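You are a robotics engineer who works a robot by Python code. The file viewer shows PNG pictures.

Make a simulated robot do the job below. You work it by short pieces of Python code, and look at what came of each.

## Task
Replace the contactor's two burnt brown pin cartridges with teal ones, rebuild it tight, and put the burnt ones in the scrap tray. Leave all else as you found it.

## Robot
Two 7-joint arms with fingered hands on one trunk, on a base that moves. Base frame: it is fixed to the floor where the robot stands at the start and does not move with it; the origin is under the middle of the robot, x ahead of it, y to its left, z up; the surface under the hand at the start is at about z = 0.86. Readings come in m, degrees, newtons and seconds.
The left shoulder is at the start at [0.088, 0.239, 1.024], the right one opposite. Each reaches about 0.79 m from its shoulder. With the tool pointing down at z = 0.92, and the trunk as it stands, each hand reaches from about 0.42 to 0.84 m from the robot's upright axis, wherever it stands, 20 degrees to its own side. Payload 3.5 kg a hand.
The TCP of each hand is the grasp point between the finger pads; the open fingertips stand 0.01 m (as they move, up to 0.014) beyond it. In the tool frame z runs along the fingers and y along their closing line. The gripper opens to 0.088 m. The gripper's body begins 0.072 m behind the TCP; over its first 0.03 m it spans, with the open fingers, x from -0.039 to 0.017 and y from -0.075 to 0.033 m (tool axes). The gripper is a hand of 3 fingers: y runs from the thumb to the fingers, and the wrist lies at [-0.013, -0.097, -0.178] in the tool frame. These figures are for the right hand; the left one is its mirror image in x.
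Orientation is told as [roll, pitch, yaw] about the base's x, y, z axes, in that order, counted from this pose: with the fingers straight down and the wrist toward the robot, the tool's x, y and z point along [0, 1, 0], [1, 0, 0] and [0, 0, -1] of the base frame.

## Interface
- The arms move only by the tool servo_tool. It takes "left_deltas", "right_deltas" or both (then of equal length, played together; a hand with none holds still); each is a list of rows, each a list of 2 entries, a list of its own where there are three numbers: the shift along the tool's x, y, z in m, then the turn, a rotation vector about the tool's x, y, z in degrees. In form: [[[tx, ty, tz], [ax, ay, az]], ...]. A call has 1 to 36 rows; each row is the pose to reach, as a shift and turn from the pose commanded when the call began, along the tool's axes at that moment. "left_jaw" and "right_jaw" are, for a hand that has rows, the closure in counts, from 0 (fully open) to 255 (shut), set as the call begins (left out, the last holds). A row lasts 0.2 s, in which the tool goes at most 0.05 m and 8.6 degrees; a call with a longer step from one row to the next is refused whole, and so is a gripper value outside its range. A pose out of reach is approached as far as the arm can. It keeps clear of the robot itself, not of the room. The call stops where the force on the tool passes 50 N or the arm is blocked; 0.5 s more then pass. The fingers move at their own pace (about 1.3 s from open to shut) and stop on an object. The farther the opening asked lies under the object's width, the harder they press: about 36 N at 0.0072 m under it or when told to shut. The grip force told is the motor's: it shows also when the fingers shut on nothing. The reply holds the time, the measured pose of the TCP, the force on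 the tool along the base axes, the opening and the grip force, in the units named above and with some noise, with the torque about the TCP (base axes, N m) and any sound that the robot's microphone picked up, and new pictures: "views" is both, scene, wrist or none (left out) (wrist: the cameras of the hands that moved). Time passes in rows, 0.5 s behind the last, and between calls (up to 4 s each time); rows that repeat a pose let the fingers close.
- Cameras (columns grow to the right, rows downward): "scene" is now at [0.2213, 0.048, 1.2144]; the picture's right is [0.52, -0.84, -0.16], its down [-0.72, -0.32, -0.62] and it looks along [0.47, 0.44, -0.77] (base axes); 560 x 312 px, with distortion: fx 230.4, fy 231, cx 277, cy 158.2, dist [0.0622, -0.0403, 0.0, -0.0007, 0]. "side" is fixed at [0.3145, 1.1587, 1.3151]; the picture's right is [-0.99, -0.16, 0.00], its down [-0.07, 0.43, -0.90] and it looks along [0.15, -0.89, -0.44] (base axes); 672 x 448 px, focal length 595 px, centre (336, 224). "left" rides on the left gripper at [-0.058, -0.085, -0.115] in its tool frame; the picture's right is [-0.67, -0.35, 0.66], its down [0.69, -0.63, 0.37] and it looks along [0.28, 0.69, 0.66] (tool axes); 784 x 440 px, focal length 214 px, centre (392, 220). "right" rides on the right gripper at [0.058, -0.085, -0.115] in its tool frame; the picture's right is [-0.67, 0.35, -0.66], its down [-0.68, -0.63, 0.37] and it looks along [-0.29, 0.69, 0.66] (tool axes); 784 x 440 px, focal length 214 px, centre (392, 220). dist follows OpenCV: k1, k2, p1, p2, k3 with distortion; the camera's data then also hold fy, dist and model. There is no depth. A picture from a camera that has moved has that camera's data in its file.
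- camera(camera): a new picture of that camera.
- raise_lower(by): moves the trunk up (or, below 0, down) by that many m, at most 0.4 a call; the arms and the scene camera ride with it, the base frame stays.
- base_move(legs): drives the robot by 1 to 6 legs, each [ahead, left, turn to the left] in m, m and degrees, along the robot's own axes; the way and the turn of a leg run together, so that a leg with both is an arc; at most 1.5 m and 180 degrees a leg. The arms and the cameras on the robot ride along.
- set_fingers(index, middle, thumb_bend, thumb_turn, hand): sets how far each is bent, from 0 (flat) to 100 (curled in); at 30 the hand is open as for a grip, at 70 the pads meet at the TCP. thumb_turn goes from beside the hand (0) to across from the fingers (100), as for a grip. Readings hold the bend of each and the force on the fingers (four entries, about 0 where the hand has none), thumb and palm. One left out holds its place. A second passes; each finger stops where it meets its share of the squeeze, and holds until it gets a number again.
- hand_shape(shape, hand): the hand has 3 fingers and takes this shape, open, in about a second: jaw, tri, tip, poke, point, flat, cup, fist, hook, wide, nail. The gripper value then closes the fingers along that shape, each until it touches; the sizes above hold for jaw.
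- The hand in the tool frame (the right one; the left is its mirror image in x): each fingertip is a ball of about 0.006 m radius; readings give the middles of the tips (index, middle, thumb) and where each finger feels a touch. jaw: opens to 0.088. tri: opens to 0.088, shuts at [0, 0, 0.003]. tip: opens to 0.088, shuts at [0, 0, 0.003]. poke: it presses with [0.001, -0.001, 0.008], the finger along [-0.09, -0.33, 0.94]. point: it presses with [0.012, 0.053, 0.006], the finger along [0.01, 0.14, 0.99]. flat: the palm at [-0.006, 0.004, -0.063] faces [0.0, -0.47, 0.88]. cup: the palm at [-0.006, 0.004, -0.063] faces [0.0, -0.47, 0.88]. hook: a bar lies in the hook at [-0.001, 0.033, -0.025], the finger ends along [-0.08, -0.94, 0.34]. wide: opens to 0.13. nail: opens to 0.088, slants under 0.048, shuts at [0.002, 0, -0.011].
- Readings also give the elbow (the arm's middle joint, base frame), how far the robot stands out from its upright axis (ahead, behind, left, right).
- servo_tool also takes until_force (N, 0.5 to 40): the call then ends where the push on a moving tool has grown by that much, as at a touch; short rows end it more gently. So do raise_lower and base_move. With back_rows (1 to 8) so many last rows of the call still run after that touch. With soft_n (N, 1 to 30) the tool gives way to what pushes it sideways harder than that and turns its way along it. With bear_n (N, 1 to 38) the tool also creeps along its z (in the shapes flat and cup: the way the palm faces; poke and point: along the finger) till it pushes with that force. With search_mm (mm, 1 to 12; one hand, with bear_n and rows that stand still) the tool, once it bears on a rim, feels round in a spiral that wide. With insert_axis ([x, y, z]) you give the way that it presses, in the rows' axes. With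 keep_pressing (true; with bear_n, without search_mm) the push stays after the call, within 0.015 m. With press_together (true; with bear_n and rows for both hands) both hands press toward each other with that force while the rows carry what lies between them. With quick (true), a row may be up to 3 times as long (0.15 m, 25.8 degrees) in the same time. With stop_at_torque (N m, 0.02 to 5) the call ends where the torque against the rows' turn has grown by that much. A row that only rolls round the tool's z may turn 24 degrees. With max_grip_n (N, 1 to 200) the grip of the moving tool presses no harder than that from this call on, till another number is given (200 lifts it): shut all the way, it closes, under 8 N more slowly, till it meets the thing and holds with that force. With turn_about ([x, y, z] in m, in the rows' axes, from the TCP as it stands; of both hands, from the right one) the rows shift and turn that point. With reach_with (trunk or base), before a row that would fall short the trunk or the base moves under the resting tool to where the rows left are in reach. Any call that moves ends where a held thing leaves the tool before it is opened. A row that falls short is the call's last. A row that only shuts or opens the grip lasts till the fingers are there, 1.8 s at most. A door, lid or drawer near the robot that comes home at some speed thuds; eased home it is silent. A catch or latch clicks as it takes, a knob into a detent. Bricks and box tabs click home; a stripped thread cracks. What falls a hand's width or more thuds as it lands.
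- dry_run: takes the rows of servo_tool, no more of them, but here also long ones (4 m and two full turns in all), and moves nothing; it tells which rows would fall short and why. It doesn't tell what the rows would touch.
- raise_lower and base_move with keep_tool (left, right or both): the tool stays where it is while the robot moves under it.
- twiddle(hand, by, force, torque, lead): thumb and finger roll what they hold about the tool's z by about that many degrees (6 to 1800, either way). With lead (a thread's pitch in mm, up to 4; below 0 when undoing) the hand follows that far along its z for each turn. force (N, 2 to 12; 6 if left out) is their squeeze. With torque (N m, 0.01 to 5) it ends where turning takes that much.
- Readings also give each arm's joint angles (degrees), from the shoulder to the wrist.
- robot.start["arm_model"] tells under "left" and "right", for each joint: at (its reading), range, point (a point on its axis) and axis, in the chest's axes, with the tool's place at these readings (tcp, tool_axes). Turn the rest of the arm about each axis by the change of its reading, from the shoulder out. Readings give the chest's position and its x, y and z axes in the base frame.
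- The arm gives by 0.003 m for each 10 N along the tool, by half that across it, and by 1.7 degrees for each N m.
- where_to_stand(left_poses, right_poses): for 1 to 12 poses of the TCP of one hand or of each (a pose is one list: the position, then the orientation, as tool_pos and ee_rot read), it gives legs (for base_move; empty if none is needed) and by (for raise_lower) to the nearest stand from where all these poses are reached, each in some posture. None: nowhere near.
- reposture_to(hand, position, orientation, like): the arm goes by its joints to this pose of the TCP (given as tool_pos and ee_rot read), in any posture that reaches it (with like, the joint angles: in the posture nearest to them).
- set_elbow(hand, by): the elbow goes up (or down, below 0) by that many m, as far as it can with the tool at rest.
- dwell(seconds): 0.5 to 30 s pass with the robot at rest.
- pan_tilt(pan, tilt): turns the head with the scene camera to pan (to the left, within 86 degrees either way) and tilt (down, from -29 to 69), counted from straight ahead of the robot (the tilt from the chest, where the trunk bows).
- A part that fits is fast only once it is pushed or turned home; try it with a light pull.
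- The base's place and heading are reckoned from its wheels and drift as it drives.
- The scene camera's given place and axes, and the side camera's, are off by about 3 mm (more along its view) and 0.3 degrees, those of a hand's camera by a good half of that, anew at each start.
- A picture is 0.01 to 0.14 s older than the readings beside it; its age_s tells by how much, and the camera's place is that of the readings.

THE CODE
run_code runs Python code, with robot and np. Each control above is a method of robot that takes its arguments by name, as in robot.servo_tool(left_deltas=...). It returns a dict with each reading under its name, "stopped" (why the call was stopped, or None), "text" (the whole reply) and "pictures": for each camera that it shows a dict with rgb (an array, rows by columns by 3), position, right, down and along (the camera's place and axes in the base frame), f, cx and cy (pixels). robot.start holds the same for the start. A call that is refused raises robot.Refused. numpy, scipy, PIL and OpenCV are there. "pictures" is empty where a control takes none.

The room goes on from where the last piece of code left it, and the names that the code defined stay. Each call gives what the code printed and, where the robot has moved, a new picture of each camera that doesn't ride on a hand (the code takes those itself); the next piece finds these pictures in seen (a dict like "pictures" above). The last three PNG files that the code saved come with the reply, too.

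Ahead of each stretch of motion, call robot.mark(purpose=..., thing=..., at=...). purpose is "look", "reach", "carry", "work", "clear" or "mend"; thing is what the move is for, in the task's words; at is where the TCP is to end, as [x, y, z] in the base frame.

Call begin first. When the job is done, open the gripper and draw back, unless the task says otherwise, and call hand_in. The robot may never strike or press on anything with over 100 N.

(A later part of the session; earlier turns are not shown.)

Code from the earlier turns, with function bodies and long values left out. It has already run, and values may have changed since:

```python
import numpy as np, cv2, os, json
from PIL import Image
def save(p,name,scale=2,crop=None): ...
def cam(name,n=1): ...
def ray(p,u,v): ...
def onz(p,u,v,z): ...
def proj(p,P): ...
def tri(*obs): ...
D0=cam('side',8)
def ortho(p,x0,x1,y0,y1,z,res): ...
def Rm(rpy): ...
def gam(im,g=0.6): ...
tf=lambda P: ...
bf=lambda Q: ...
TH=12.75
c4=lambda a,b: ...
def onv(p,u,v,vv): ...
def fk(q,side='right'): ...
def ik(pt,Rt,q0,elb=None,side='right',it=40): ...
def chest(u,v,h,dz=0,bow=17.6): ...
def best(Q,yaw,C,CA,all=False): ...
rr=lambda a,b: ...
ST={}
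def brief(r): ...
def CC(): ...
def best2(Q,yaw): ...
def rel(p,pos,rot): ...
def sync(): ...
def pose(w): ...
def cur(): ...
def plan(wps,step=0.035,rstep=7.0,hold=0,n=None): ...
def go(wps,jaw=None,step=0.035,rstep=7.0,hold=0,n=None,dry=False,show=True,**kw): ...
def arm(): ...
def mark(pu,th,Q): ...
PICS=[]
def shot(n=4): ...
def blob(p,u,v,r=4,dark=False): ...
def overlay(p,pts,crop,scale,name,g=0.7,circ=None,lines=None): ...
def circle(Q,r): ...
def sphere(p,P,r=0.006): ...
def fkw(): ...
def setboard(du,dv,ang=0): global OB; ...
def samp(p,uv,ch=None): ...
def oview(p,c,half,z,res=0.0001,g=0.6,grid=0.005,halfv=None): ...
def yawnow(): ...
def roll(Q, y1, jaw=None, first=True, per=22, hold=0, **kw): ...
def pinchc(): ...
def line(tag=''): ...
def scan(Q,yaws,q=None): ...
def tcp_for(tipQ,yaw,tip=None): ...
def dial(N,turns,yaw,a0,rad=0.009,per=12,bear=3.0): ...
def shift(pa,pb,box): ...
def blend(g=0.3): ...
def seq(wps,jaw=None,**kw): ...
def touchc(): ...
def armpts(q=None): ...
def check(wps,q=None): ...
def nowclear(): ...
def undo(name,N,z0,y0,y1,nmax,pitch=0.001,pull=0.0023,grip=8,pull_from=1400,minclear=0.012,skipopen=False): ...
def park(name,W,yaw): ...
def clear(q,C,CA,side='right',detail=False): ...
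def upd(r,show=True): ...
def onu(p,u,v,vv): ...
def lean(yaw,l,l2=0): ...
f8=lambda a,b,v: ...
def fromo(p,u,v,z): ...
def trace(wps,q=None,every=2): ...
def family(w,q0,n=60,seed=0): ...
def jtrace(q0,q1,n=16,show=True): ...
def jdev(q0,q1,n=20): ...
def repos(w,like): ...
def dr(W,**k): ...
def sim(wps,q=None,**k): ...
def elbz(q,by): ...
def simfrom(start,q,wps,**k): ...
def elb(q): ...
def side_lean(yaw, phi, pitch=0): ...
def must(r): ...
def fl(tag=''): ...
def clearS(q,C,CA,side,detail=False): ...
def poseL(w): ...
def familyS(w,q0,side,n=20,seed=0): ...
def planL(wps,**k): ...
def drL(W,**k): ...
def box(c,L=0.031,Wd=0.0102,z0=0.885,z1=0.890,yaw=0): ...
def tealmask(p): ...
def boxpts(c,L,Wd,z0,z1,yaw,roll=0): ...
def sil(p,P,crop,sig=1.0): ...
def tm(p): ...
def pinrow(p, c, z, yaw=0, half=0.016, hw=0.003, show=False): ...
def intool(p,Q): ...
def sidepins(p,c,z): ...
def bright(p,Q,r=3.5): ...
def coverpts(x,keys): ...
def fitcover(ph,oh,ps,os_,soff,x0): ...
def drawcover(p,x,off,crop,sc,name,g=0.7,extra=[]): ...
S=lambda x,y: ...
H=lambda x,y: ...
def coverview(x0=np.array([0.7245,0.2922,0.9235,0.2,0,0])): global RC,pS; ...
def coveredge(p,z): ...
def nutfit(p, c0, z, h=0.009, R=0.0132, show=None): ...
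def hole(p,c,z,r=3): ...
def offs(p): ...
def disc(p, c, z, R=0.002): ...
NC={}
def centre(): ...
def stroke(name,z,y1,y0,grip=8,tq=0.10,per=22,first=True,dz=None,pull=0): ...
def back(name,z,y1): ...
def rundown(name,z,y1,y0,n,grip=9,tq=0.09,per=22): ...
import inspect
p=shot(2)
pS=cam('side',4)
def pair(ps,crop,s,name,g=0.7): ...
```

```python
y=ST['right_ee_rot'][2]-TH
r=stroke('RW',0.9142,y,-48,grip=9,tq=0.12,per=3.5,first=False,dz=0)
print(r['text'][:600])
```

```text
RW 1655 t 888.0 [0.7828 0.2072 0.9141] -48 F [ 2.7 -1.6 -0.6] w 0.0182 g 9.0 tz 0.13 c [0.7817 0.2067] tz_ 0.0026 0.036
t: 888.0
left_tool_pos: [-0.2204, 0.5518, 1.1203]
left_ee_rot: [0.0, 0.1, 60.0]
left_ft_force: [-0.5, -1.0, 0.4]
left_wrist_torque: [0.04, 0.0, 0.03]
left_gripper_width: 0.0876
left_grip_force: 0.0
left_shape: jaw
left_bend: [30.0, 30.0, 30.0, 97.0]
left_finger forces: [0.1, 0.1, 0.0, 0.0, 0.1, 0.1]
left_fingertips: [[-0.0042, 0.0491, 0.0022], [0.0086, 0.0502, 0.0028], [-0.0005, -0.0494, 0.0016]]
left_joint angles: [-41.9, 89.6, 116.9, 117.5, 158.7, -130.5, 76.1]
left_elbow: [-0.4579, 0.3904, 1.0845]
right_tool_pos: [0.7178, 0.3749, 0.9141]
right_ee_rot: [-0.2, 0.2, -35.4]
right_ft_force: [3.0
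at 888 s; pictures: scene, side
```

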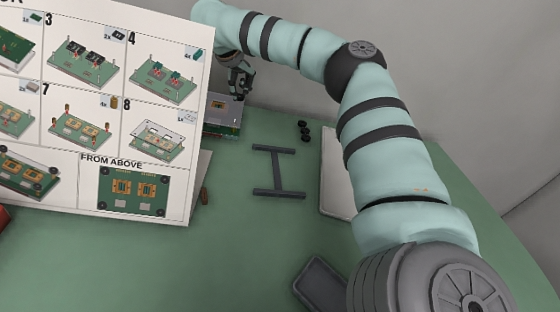

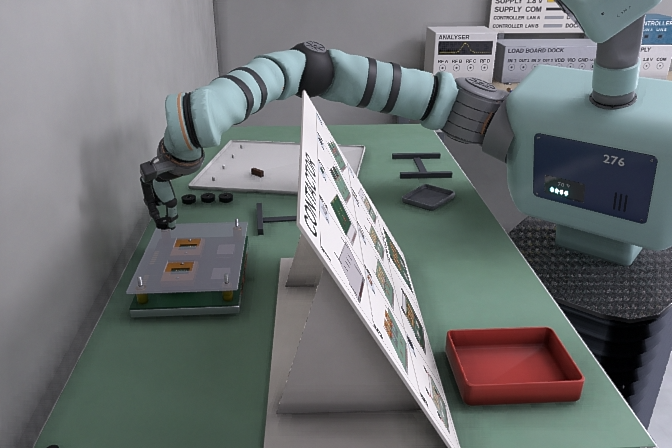

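```python
for i in range(len(PICS)-16,len(PICS)):
    print(i,tf(PICS[i]['position']).round(3))
```

```text
107 [0.675 0.212 1.043]
108 [0.675 0.212 1.043]
109 [0.678 0.21  1.041]
110 [0.679 0.211 1.024]
111 [0.672 0.208 1.047]
112 [ 0.585 -0.05   1.003]
113 [ 0.59  -0.051  0.986]
114 [ 0.589 -0.052  0.986]
115 [0.698 0.144 1.045]
116 [0.7   0.145 1.04 ]
117 [0.703 0.143 1.033]
118 [0.759 0.308 1.033]
119 [0.76  0.311 1.031]
120 [0.761 0.309 1.03 ]
121 [0.761 0.308 1.03 ]
122 [0.744 0.303 1.03 ]
at 888 s; pictures: none, as the robot has not moved
```

```python
ims=[oview(PICS[i],[0.725,0.012],0.07,0.872,res=0.0002,halfv=0.03,grid=0.01) for i in (112,113)]
ims.append(oview(offs(pS),[0.725,0.012],0.07,0.872,res=0.0002,halfv=0.03,grid=0.01))
ims.append(oview(PICS[118],[0.725,0.012],0.07,0.872,res=0.0002,halfv=0.03,grid=0.01))
Image.fromarray(np.hstack(ims)).save('a.png')
```

```text
at 888 s; pictures: a.png
```

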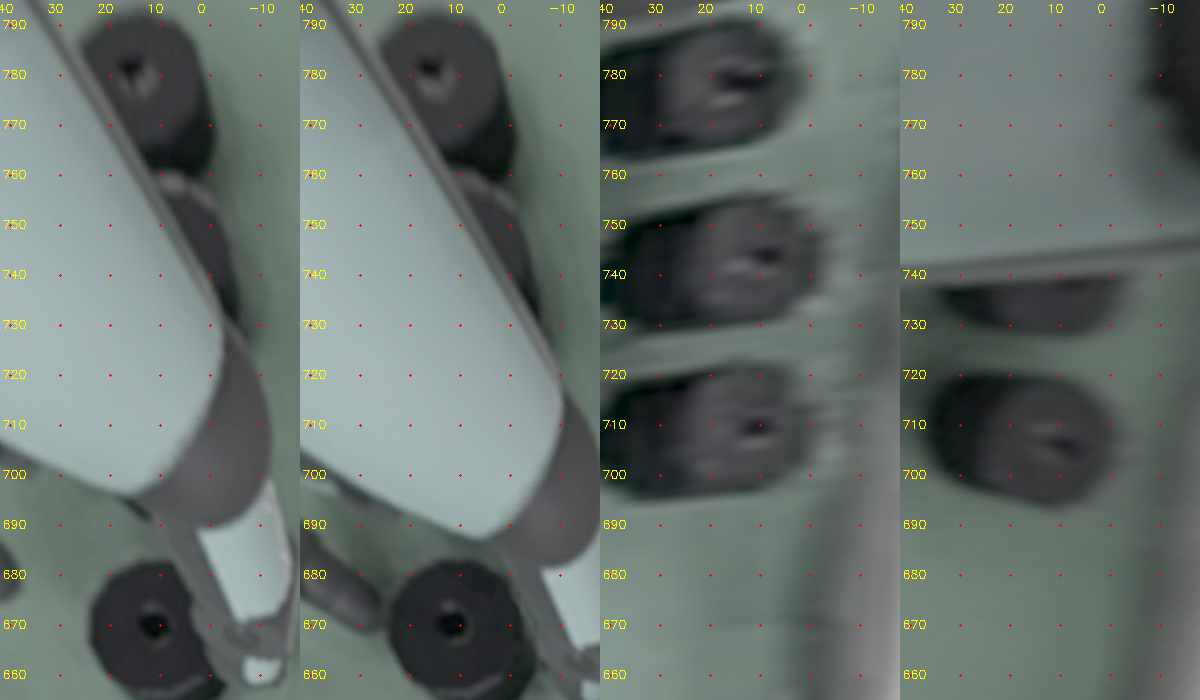

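```python
c=cur();print(c)
W=[[0.7815,0.207,0.932,-44],[0.765,0.15,0.95,-10],[0.722,0.04,0.935,55],[0.7075,0.0115,0.888,72]]
Q,wc,we,n=sim(W);print(Q[::3].round(),wc,we,n)
dr(W)
```

```text
[  0.7801   0.2072   0.9142 -48.    ]
[[ 115.   74.  -98.   67.  115. -120.  146.]
 [ 114.   82.  -94.   77.  108. -113.  133.]
 [ 112.   95.  -90.   91.  102. -101.  113.]
 [ 109.  107.  -88.   99.   99.  -84.   86.]
 [ 108.  117.  -89.  101.  105.  -68.   53.]
 [ 110.  123.  -94.   99.  121.  -62.   18.]
 [ 113.  126. -100.   95.  137.  -64.  -10.]
 [ 116.  127. -110.   92.  147.  -65.  -31.]] 0.03333241614724672 1.1237303861303038e-07 22
at 888 s; pictures: scene, side
```

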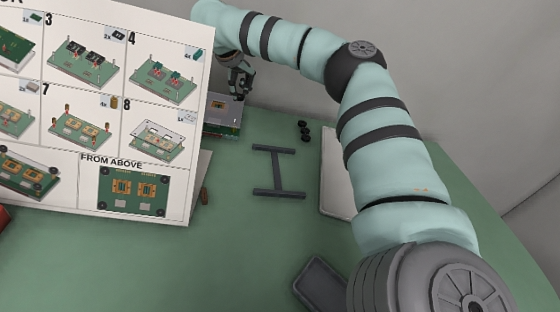

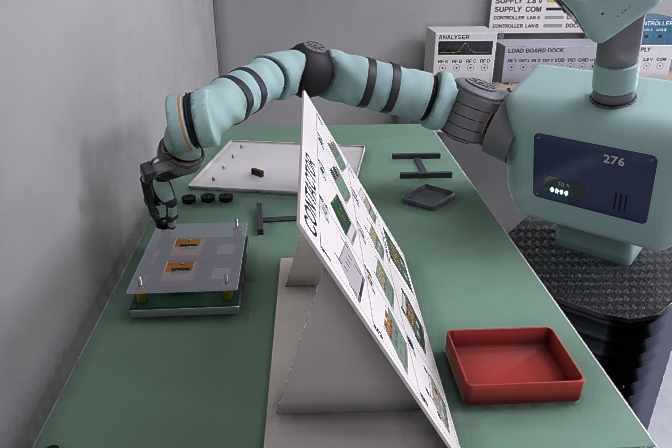

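```python
print(dr(W))
mark('clear','nut on the far right post',[0.781,0.207,0.932])
must(seq([None,[0.7805,0.2072,0.918,-46]],jaw=146))
mark('reach','second nut',W[-1][:3])
must(go(W))
p=shot(2)
c2,n_,s_=nutfit(p,[0.7075,0.0115],0.872,show='a.png');print(c2,n_,s_,hole(p,c2,0.872),cur(),tf(ST['right_tool_pos']))
```

```text
(22, 'every row is in reach')
t 894.4 uvz [0.7063 0.0127 0.8874] rot 0.3 -0.4 72.0 F [-0.4  0.1 -0.9] tq [-0.01, -0.03, 0.02] w 0.0381 g 0.0 ff [0.0, 0.0, 0.1, 0.0, 0.0, 0.0]
    {"right joints allow a turn about the tool's z of": [130.0, -20.0]}
    q [115.5, 127.2, -109.2, 92.8, 147.9, -64.7, -31.3] elbow [ 0.434 -0.218  1.096] clear palm 0.102 trunk -0.112
[0.7098 0.0122] 18 0.0009 [0.7098 0.0123 0.872 ] [ 0.7075  0.0115  0.888  72.    ] [0.7063 0.0127 0.8874]
at 894 s; pictures: scene, side, a.png
```

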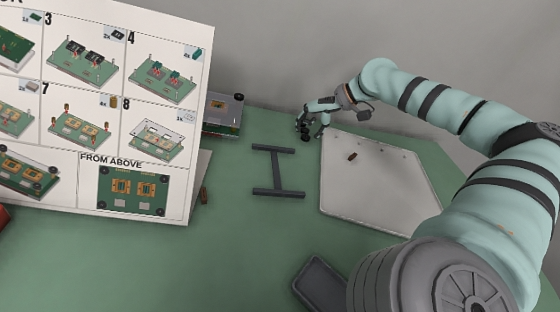

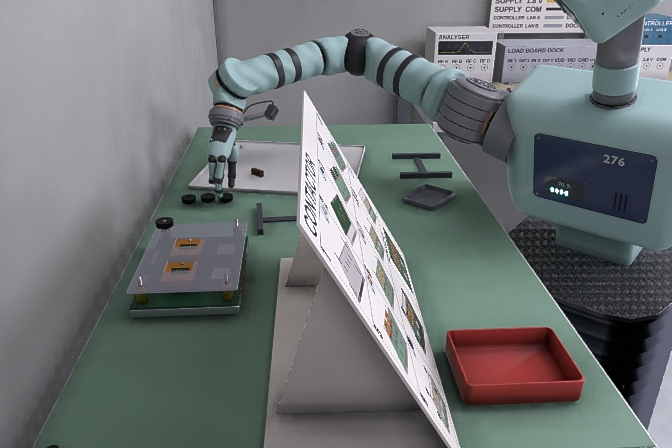

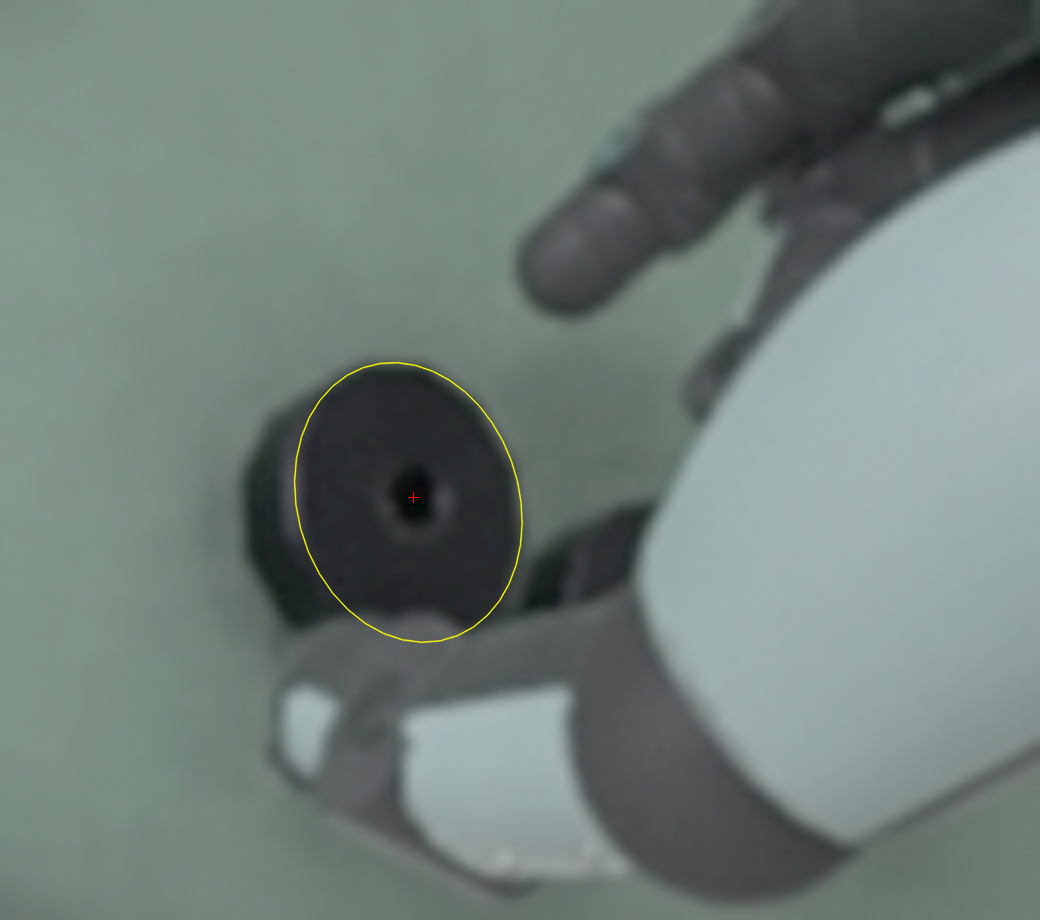

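```python
N2=[0.7100,0.0106]
r=go([[*N2,0.879,72],[*N2,0.8685,72]],step=0.005,until_force=2.5)
print(r['stopped'],cur())
p=shot(2)
c2,n_,s_=nutfit(p,N2,0.872,show='a.png');print(c2,n_,s_,hole(p,c2,0.872),intool(p,[*c2,0.872]),tf(ST['right_tool_pos']))
```

```text
STOPPED: stopped in row 5 (right hand): the force on the tool changed by as much as was asked; the commanded pose now lies on the row's line, as far along as the tool got
t 896.1 uvz [0.7083 0.0106 0.8703] rot 0.3 -0.3 72.0 F [ 0.6 -0.1  0.3] tq [-0.03, -0.01, 0.0] w 0.037 g 0.0 ff [0.0, 0.0, 0.0, 0.0, 0.9, 0.1]
    {"right joints allow a turn about the tool's z of": [130.0, -20.0], 'stopped in row 5 (right hand)': "the force on the tool changed by as much as was asked; the commanded pose now lies on the row's line, as far along as the tool got"}
    q [115.1, 126.4, -112.2, 92.3, 148.6, -61.4, -34.8] elbow [ 0.436 -0.215  1.094] clear palm 0.1 trunk -0.112
stopped in row 5 (right hand): the force on the tool changed by as much as was asked; the commanded pose now lies on the row's line, as far along as the tool got [ 0.7083  0.0106  0.8703 71.95  ]
[0.7133 0.0125] 18 0.0021 [0.7097 0.0125 0.872 ] [-0.0042  0.0033 -0.0017] [0.7083 0.0106 0.8703]
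at 896 s; pictures: scene, side, a.png
```

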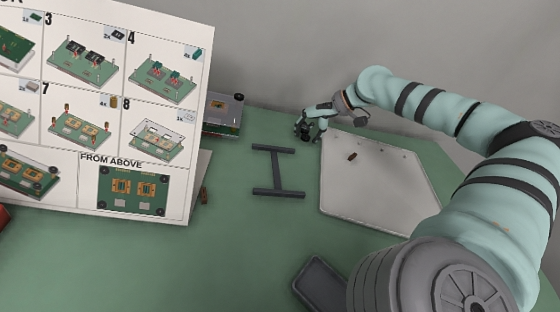

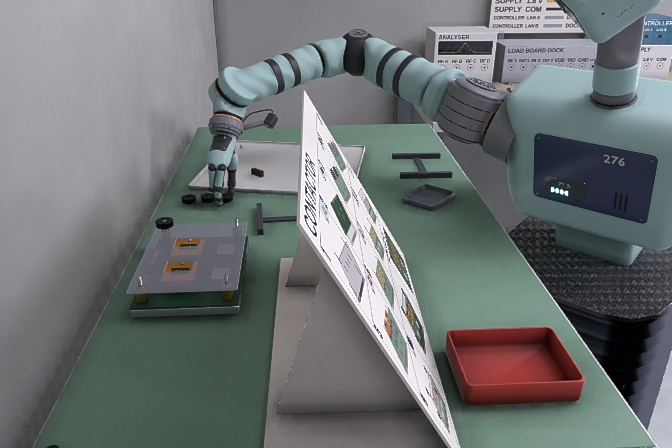

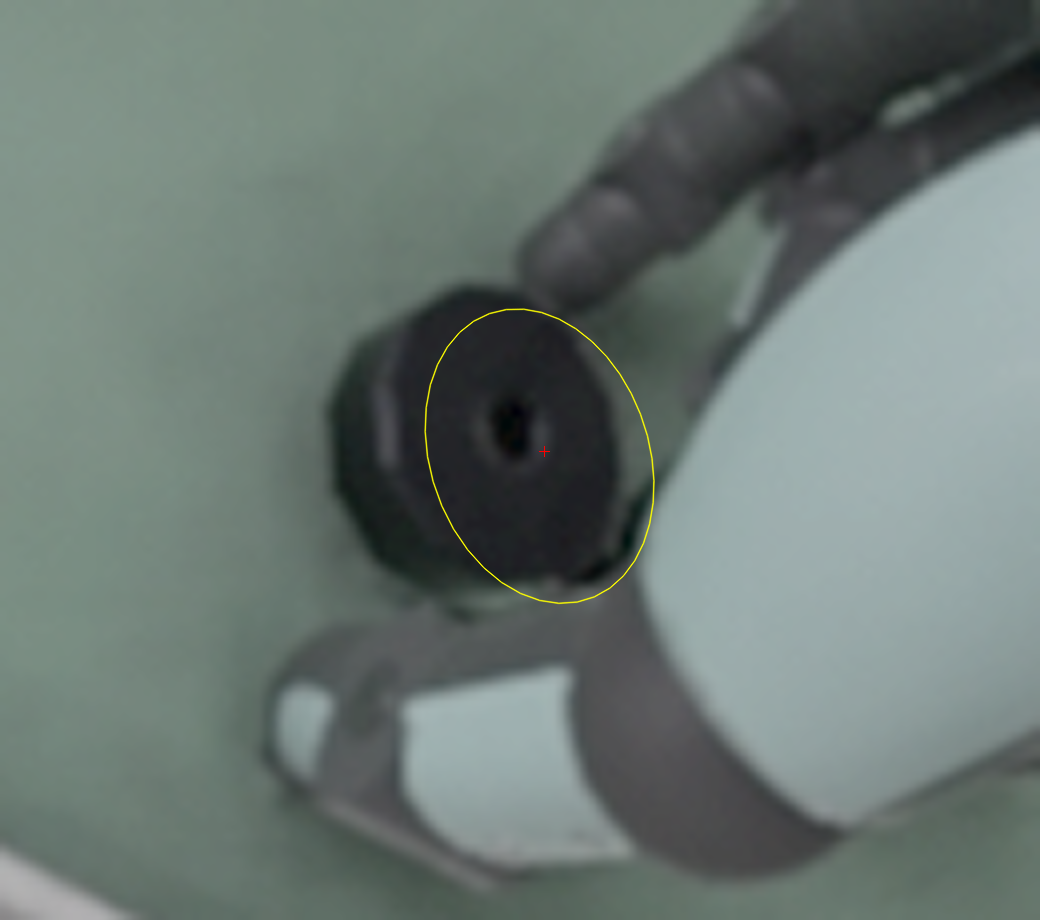

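```python
c=cur()
must(seq([[0.7090,0.0112,c[2],72]],jaw=255,max_grip_n=9)); line()
print(ST['right_touch'],centre())
p=shot(2);h=hole(p,[0.709,0.0118],0.872);print(h,intool(p,h))
save(p,'a.png',6,[330,200,460,320])
for y1 in (100,110,125):
    W=[[0.709,0.012,0.90,72],[0.705,0.10,0.945,76],[0.69,0.26,0.955,(y1+76)/2+6],[0.672,0.36,0.945,y1],[0.6673,0.3772,0.929,y1]]
    Q,wc,we,n=sim(W);print(y1,Q[::4].round(),Q[-1].round(),wc,we,n)
```

```text
t 896.8 [0.71   0.0127 0.8691] [-0.3, 0.2] 72.0 F [0.5 0.8 2.3] tz 0.01 w 0.0279 g 0.0 pc [0.7105 0.0131 0.8658]
[[0.0022, 0.0212, 0.0099], None, None] None
[0.7117 0.0151 0.872 ] [-0.0009  0.0027 -0.0029]
100 [[ 115.  126. -109.   91.  148.  -65.  -32.]
 [ 116.  117.  -99.   92.  146.  -71.  -18.]
 [ 117.   97.  -98.   82.  151.  -72.  -22.]
 [ 116.   77.  -96.   68.  155.  -72.  -25.]] [114.  72. -96.  66. 154. -69. -26.] 0.06533926115659924 2.037388802478636e-07 15
110 [[ 115.  126. -109.   91.  148.  -65.  -32.]
 [ 116.  117.  -99.   92.  146.  -71.  -18.]
 [ 117.   96.  -98.   80.  155.  -74.  -26.]
 [ 113.   73.  -92.   61.  161.  -82.  -33.]] [111.  68. -92.  58. 160. -79. -34.] 0.07070458952665806 0.001287572824591817 15
125 [[ 115.  126. -109.   91.  148.  -65.  -32.]
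 [ 116.  117.  -99.   92.  146.  -71.  -18.]
 [ 116.   94.  -98.   77.  159.  -78.  -32.]
 [ 103.   66.  -71.   48.  161. -105.  -36.]] [ 103.   60.  -71.   44.  159. -103.  -38.] 0.05206930325825425 0.010714226972587391 15
at 897 s; pictures: scene, side, a.png
```

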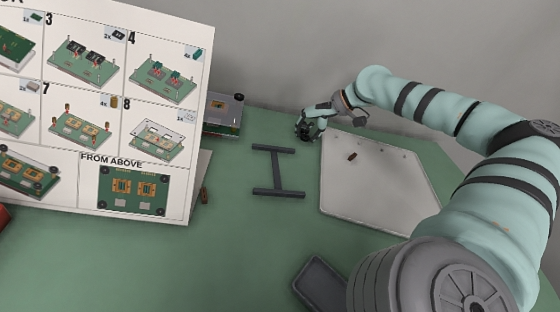

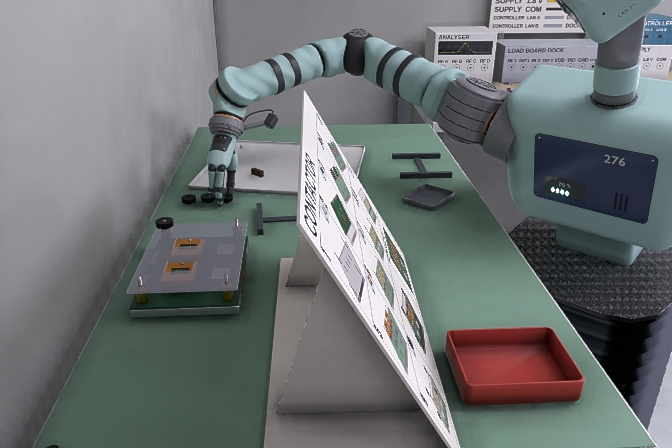

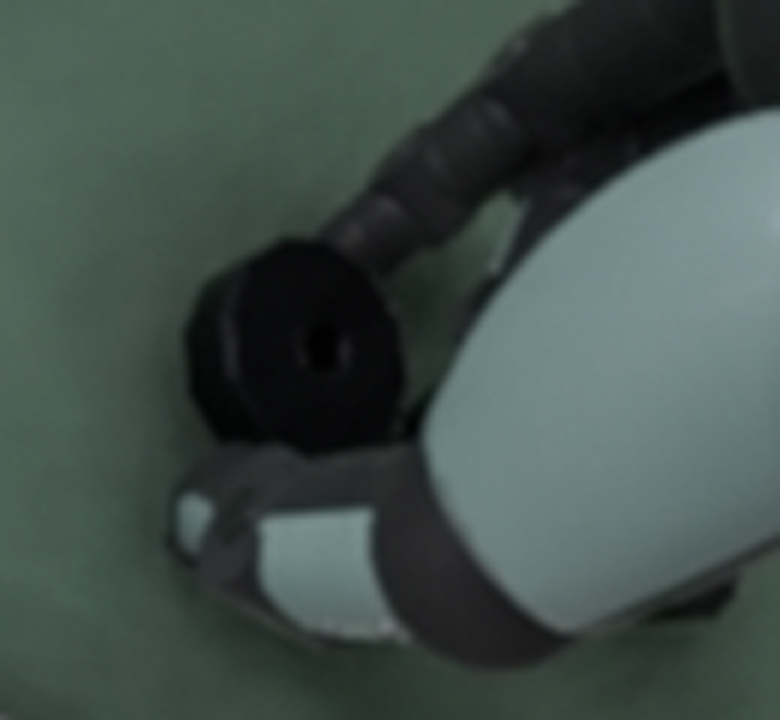

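```python
r=robot.camera(camera='right');print(r['text'][:1500])
```

```text
taken
at 897 s; pictures: none, as the robot has not moved
```

```python
p=shot(2);h=hole(p,[0.711,0.014],0.872);print(h,intool(p,h))
save(p,'a.png',6,[330,200,460,320]);save(PICS[114],'b.png',6,[330,200,460,320])
```

```text
[0.7116 0.0161 0.872 ] [-0.0005  0.0037 -0.0029]
at 897 s; pictures: a.png, b.png
```

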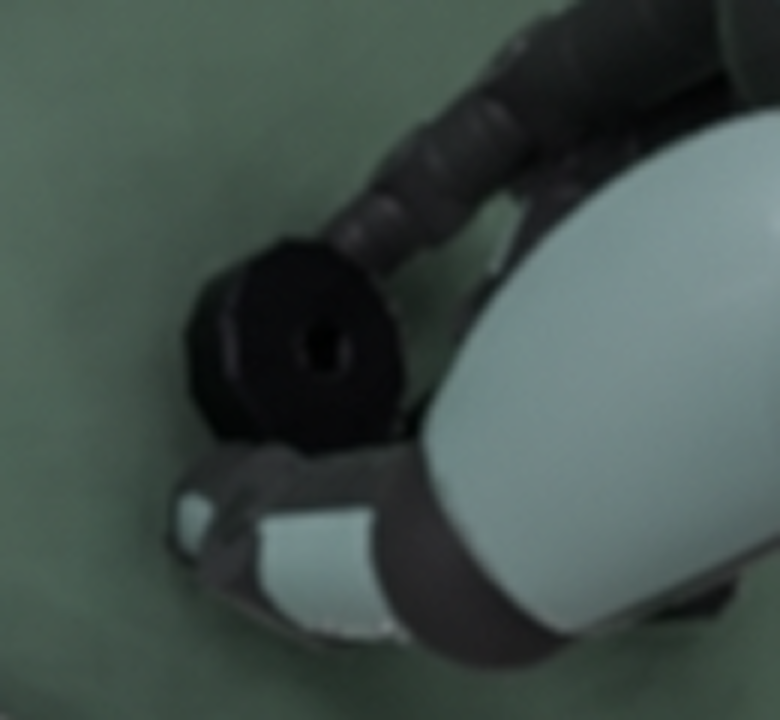

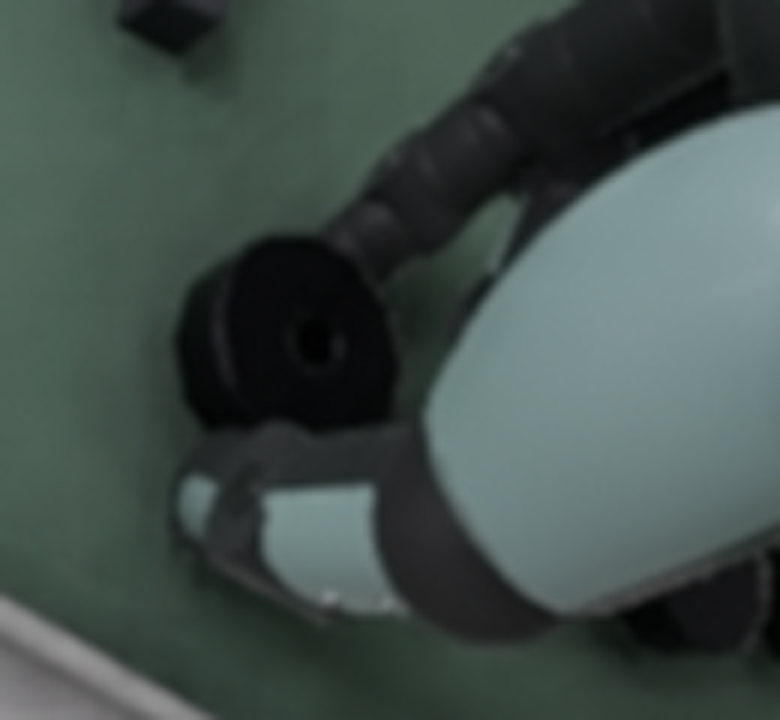

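```python
must(seq([None],jaw=255,max_grip_n=9)); line()
print(ST['right_touch'],centre(),ST['right_finger forces'],ST['right_fingertips'])
p=shot(2);h=hole(p,[0.711,0.014],0.872);print(h,intool(p,h))
save(p,'a.png',6,[330,200,460,320])
```

```text
t 897.6 [0.7096 0.0125 0.8691] [-0.3, 0.2] 72.0 F [-0.3  1.5  1.8] tz 0.0 w 0.0213 g 9.3 pc [0.7091 0.0116 0.8669]
[[0.0013, 0.0139, 0.0049], None, [-0.0009, -0.0136, 0.002]] [0.7094 0.0127] [9.2, 0.1, 0.0, 0.0, 7.3, 0.0] [[-0.0001, 0.0162, 0.0026], [-0.007, -0.0024, -0.0421], [0.0004, -0.0182, 0.0018]]
[0.7099 0.0145 0.872 ] [ 0.0002  0.002  -0.0029]
at 898 s; pictures: scene, side, a.png
```

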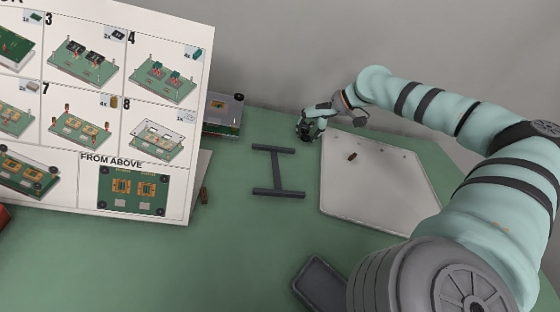

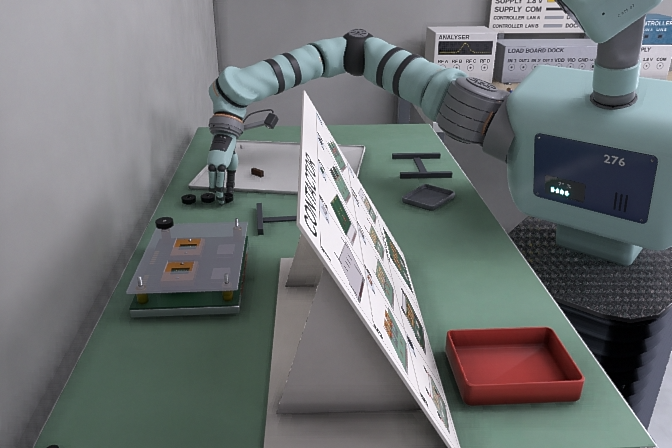

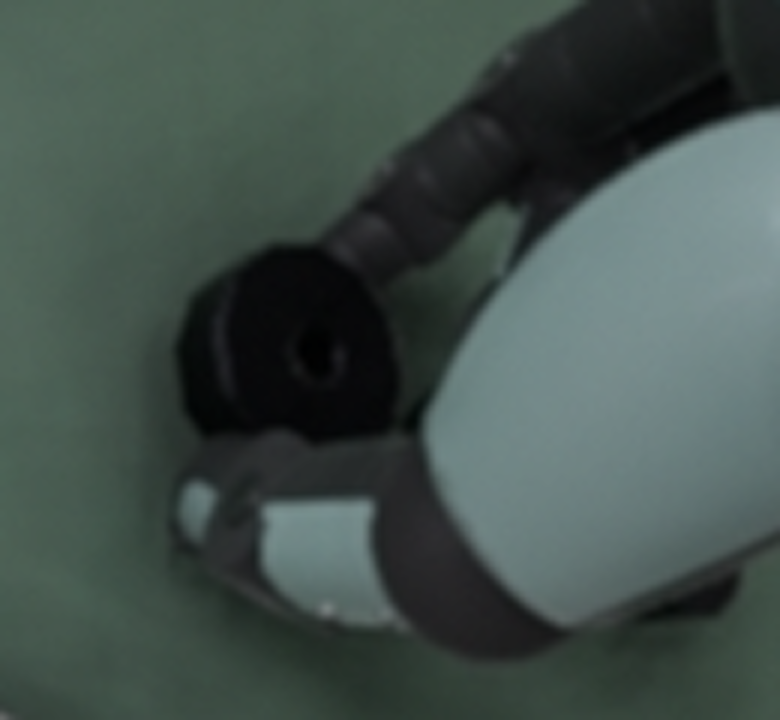

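```python
C,CA=CC()
W=[[0.7096,0.0125,0.90,72],[0.705,0.10,0.945,76],[0.69,0.26,0.955,94],[0.672,0.36,0.945,100],[0.6673,0.3772,0.929,100]]
Q,wc,we,n=sim(W);q0=Q[-1]
for rng in (range(100,170,6),range(100,40,-6)):
    q=q0
    for y in rng:
        p1,R1=pose([0.6673,0.3772,0.915,y]);q,e=ik(CA.T@(p1-C),CA.T@R1,q,it=40);d=clear(q,C,CA,detail=True);k=min(d,key=d.get)
        print(y,q.round(),round(e,4),k,round(d[k],3))
```

```text
100 [113.  72. -96.  67. 153. -67. -27.] 0.0 fore2 0.069
106 [111.  70. -94.  62. 157. -73. -33.] 0.0 fore2 0.072
112 [110.  68. -92.  58. 161. -79. -37.] 0.0001 fore2 0.074
118 [106.  65. -84.  52. 161. -88. -39.] 0.0001 disc 0.068
124 [103.  61. -76.  46. 161. -97. -41.] 0.0001 disc 0.06
130 [ 102.   57.  -70.   39.  161. -107.  -42.] 0.0001 disc 0.053
136 [ 102.   52.  -64.   30.  161. -118.  -44.] 0.0001 disc 0.046
142 [ 106.   43.  -59.   11.  161. -132.  -49.] 0.0013 fore 0.015
148 [ 107.   40.  -55.    6.  161. -141.  -50.] 0.0127 fore 0.001
154 [ 106.   37.  -17.    6.  136. -158.  -41.] 0.0354 fore -0.006
160 [ 107.   38.  -16.    6.  157. -161.  -21.] 0.1298 fore -0.005
166 [ 107.   37.  -19.    6.  161. -161.  -18.] 0.1592 fore -0.008
100 [113.  72. -96.  67. 153. -67. -27.] 0.0 fore2 0.069
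94 [115.  73. -99.  71. 148. -61. -20.] 0.0 fore2 0.064
88 [ 117.   74. -102.   74.  143.  -56.  -13.] 0.0 cam 0.054
82 [ 120.   75. -105.   77.  138.  -52.   -5.] 0.0 cam 0.043
76 [ 123.   75. -109.   80.  132.  -49.    5.] 0.0 cam 0.031
70 [ 126.   75. -114.   82.  126.  -46.   15.] 0.0 cam 0.02
64 [ 129.   74. -118.   85.  121.  -45.   26.] 0.0 cam 0.01
58 [ 132.   73. -122.   86.  115.  -44.   37.] 0.0 cam 0.002
52 [ 135.   72. -126.   87.  111.  -44.   47.] 0.0 cam 0.001
46 [ 137.   70. -129.   88.  108.  -45.   58.] 0.0 fore2 -0.005
at 898 s; pictures: none, as the robot has not moved
```

```python
W=[[0.7096,0.0125,0.895,72],[0.708,0.09,0.945,76],[0.70,0.25,0.955,94],[0.674,0.355,0.945,116],[0.6673,0.3772,0.930,120]]
print(dr(W,step=0.03))
Q,wc,we,n=sim(W);print(Q[-1].round(),wc,we)
assert 'every row' in dr(W,step=0.03)[1]
mark('carry','second nut to the near left post',W[-1][:3])
must(go(W,step=0.03))
p=shot(3);pS=cam('side',4)
save(p,'a.png',6,[330,200,460,320]);pair([D0,pS],[200,255,260,315],8,'b.png')
print(ST['right_touch'],centre())
```

```text
(18, 'every row is in reach')
[106.  64. -80.  49. 161. -94. -38.] 0.06424895547044167 0.0032175200267002897
t 902.3 uvz [0.6685 0.3786 0.9287] rot 0.0 0.3 119.8 F [-0.5  0.4  0.1] tq [-0.02, 0.0, 0.01] w 0.0183 g 8.9 ff [8.2, 0.0, 0.0, 0.0, 8.2, 0.0]
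    {"right joints allow a turn about the tool's z of": [180.0, -20.0]}
    q [101.5, 63.3, -68.9, 50.3, 154.3, -96.7, -33.5] elbow [0.548 0.075 1.066] clear disc 0.066 trunk -0.112
[[0.0005, 0.0118, 0.0035], None, [-0.0008, -0.0147, 0.003]] [0.6694 0.3774]
at 902 s; pictures: scene, side, a.png, b.png
```

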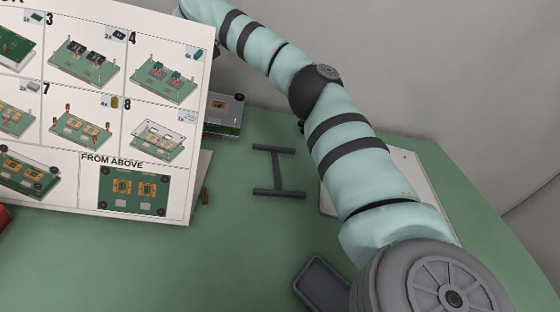

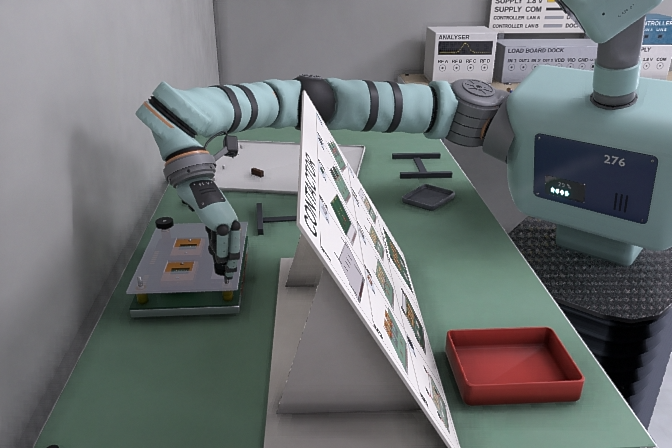

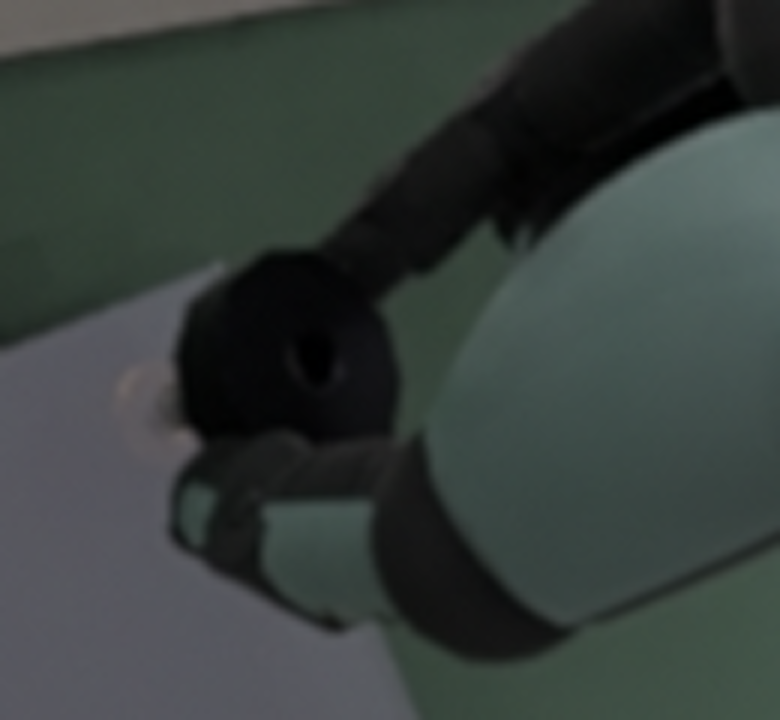

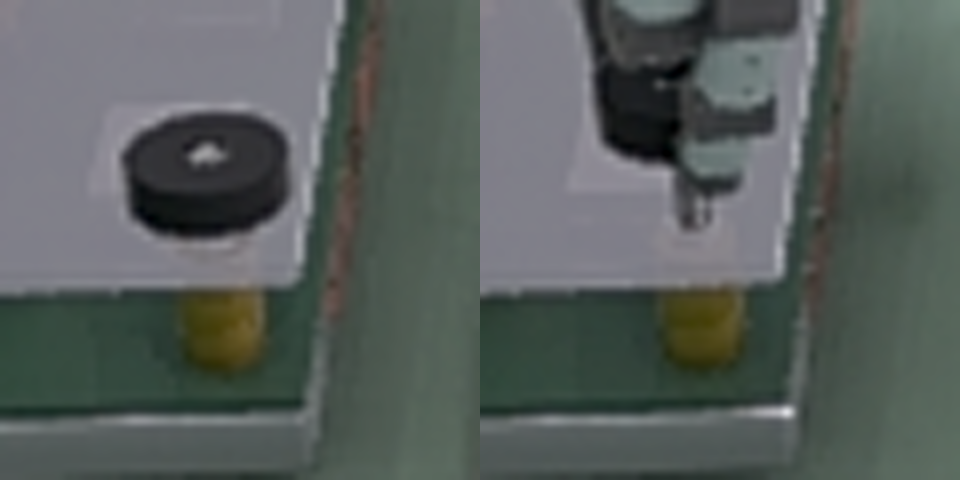

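```python
tc=tf(ST['right_tool_pos'])
h=hole(p,tc[:2],tc[2]+0.0029);print('hole',h,intool(p,h),'tcp',tc)
ims=[oview(p,[0.6673,0.3772],0.022,z,res=0.0001,g=0.6,grid=0.005) for z in (0.900,0.903)]
Image.fromarray(np.hstack(ims)).save('a.png')
q=offs(pS)
overlay(q,[bf([0.6673,0.3772,z]) for z in (0.903,0.9155)]+[bf(h)],[205,250,255,305],16,'b.png',g=0.6,lines=[circle([*h[:2],h[2]],0.0132),circle([*h[:2],h[2]-0.008],0.0132)])
```

```text
hole [0.6683 0.3771 0.9316] [ 0.0009 -0.0012 -0.0029] tcp [0.6685 0.3786 0.9287]
at 902 s; pictures: a.png, b.png
```

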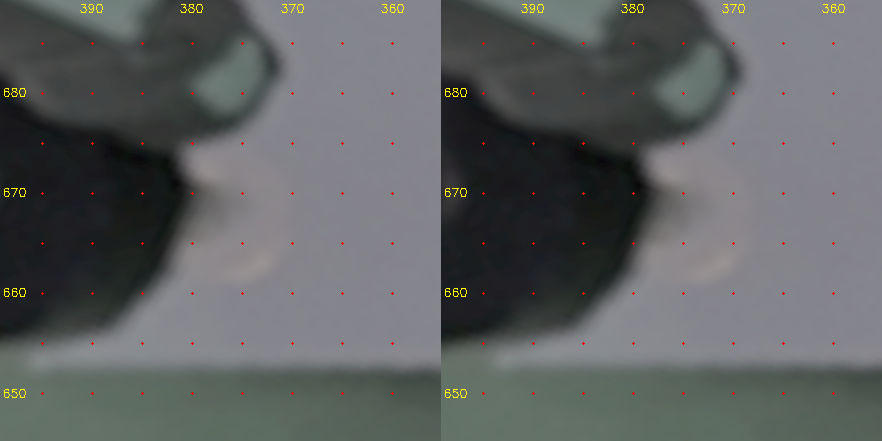

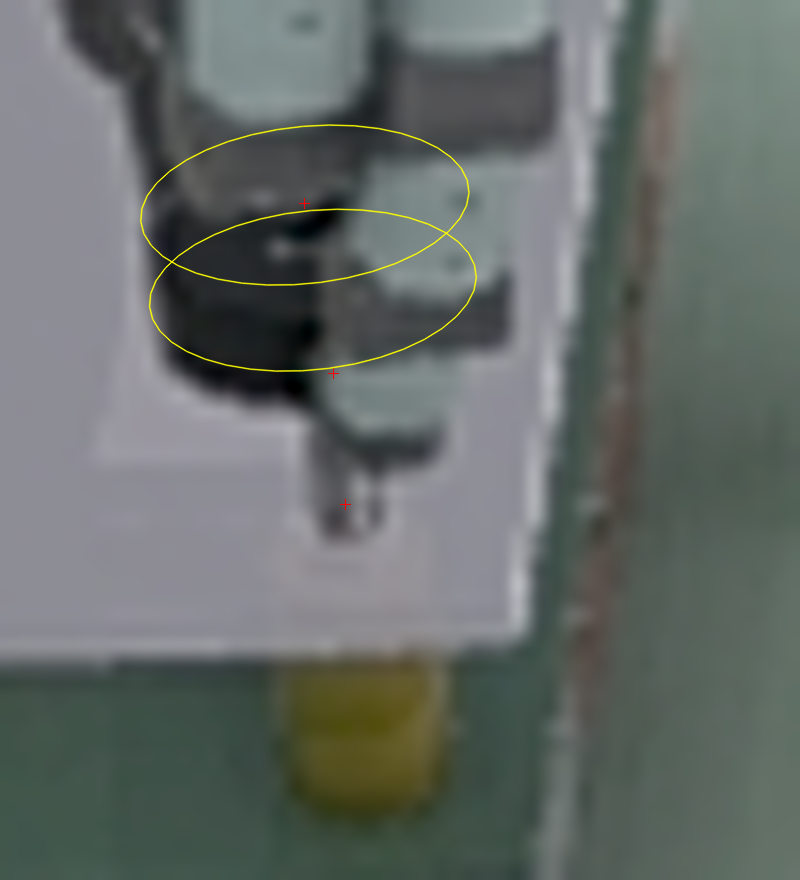

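```python
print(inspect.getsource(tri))
xh=proj(p,bf(h))
def tri2(o):
    r=tri(o);return r
for sx,sy in ((305,222),(303,226)):
    print(tri([(p,*xh),(q,205+sx/16,250+sy/16)]))
xr=proj(p,bf([0.6675,0.3767,0.900]))
print(tri([(p,*xr),(q,205+350/16,250+540/16)]))
```

```text
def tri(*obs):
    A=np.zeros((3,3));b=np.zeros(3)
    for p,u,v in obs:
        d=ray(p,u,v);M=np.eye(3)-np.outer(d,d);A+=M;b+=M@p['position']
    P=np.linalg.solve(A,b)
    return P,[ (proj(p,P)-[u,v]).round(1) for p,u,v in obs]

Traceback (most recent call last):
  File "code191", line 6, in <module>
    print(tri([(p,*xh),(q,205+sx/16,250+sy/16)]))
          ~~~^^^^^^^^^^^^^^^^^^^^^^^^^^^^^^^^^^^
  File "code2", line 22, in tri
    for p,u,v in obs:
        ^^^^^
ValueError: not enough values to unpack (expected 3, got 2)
at 902 s; pictures: none, as the robot has not moved
```

```python
for sx,sy in ((305,222),(303,226)):
    P_,e=tri((p,*xh),(q,205+sx/16,250+sy/16));print('hole',tf(P_),e,intool(p,tf(P_)))
xr=proj(p,bf([0.6675,0.3767,0.900]))
for sx,sy in ((350,540),(352,555)):
    P_,e=tri((p,*xr),(q,205+sx/16,250+sy/16));print('ring',tf(P_),e)
# post tip in the earlier side picture with the post free
save(gam(pS['rgb'],0.6),'b.png',16,[205,265,255,305])
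```

```text
hole [0.6683 0.3781 0.9305] [array([-0. , -0.1]), array([-0.1, -0. ])] [ 0.0004 -0.0003 -0.0018]
hole [0.6684 0.3784 0.9302] [array([0., 0.]), array([ 0., -0.])] [ 0.0002 -0.0001 -0.0015]
ring [0.6674 0.377  0.8995] [array([-0.1, -0.2]), array([-0.1, -0. ])]
ring [0.6673 0.3777 0.8985] [array([-0.1, -0.3]), array([-0.2, -0. ])]
at 902 s; pictures: b.png
```

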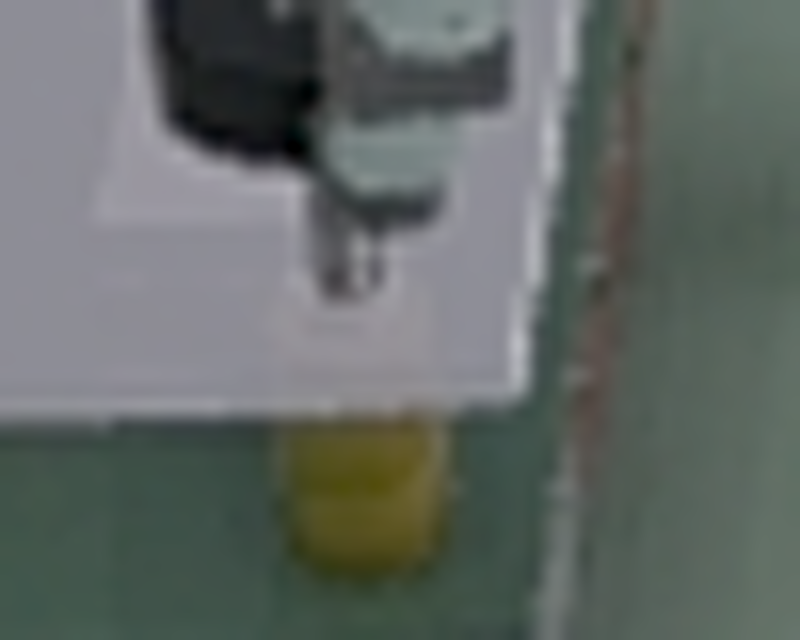

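```python
mark('carry','second nut onto the near left post',[0.6665,0.3764,0.916])
r=go([[0.6665,0.3764,0.927,120],[0.6665,0.3764,0.915,120]],step=0.003,until_force=1.8)
print(cur(),ST['right_touch'],centre())
p=shot(2);pS=cam('side',3)
save(p,'a.png',6,[330,200,460,320]);pair([D0,pS],[200,255,260,315],8,'b.png')
```

```text
STOPPED: stopped in row 6 (right hand): the force on the tool changed by as much as was asked; the commanded pose now lies on the row's line, as far along as the tool got
t 904.0 uvz [0.6678 0.3778 0.9186] rot 0.0 0.2 119.8 F [-0.4  2.  -2.7] tq [0.04, 0.02, 0.02] w 0.0182 g 8.6 ff [9.4, 0.0, 0.0, 0.0, 6.9, 0.0]
    {"right joints allow a turn about the tool's z of": [180.0, -20.0], 'stopped in row 6 (right hand)': "the force on the tool changed by as much as was asked; the commanded pose now lies on the row's line, as far along as the tool got"}
    q [96.9, 62.8, -60.7, 52.0, 149.3, -98.3, -31.2] elbow [0.547 0.071 1.052] clear disc 0.067 trunk -0.112
[  0.6678   0.3778   0.9186 119.85  ] [[-0.001, 0.0132, 0.0043], None, [-0.0008, -0.0133, 0.0029]] [0.6686 0.3782]
at 904 s; pictures: scene, side, a.png, b.png
```

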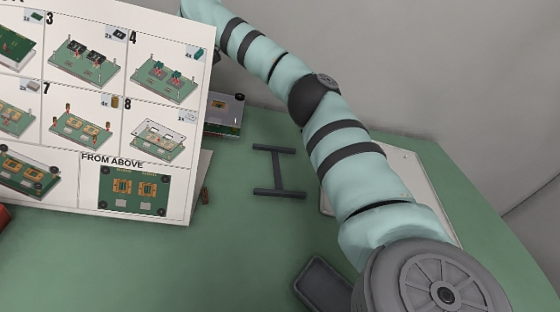

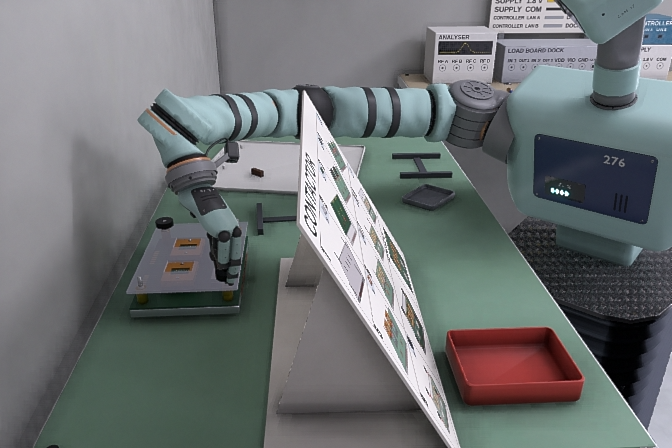

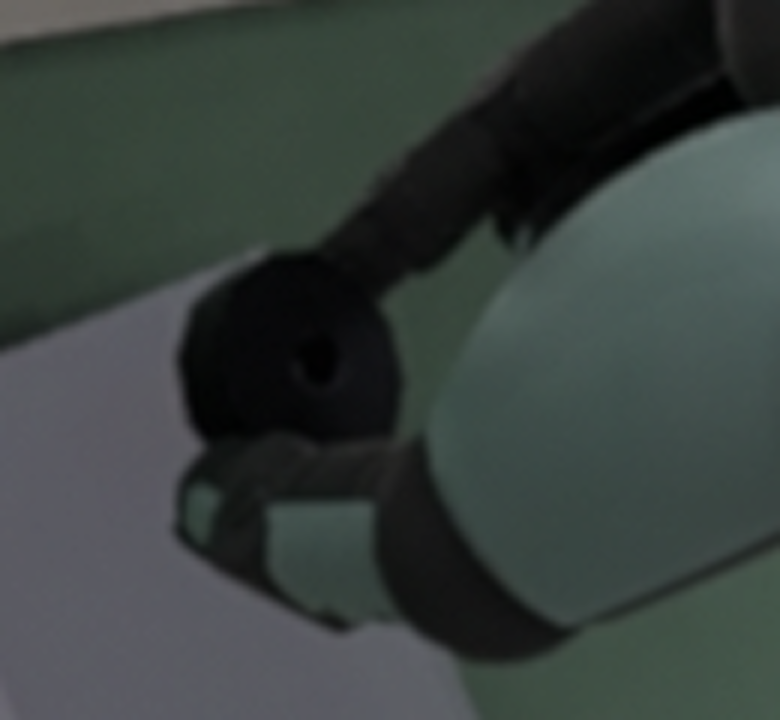

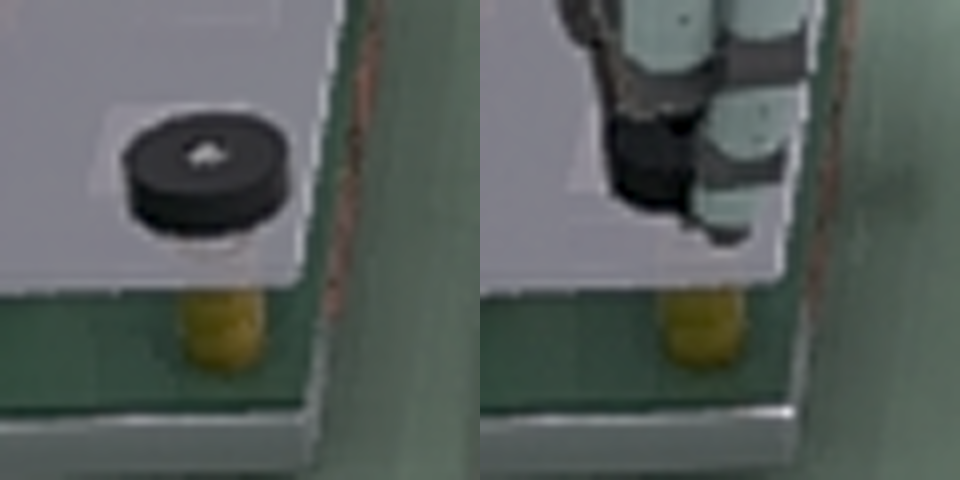

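```python
NC['LR']=np.array([0.6680,0.3782])
mark('work','nut on the near left post',[0.668,0.378,0.916])
r=stroke('LR',0.9172,119.85,72,grip=9,tq=0.09,per=12,first=False,dz=0.0006)
print(ST['right_joint angles'],ST['right_touch'])
p=shot(2);pS=cam('side',3)
save(p,'a.png',6,[330,200,460,320]);pair([D0,pS],[200,255,260,315],8,'b.png')
```

```text
LR 48 t 905.2 [0.6685 0.3783 0.917 ] 72 F [1.8 0.5 1.8] w 0.0177 g 9.2 tz 0.05 c [0.6691 0.377 ] tz_ 0.0028 0.025
[98.6, 76.3, -70.7, 82.6, 113.7, -66.3, 23.1] [[0.0, 0.0124, 0.0041], None, [-0.002, -0.0144, 0.0016]]
at 905 s; pictures: scene, side, a.png, b.png
```

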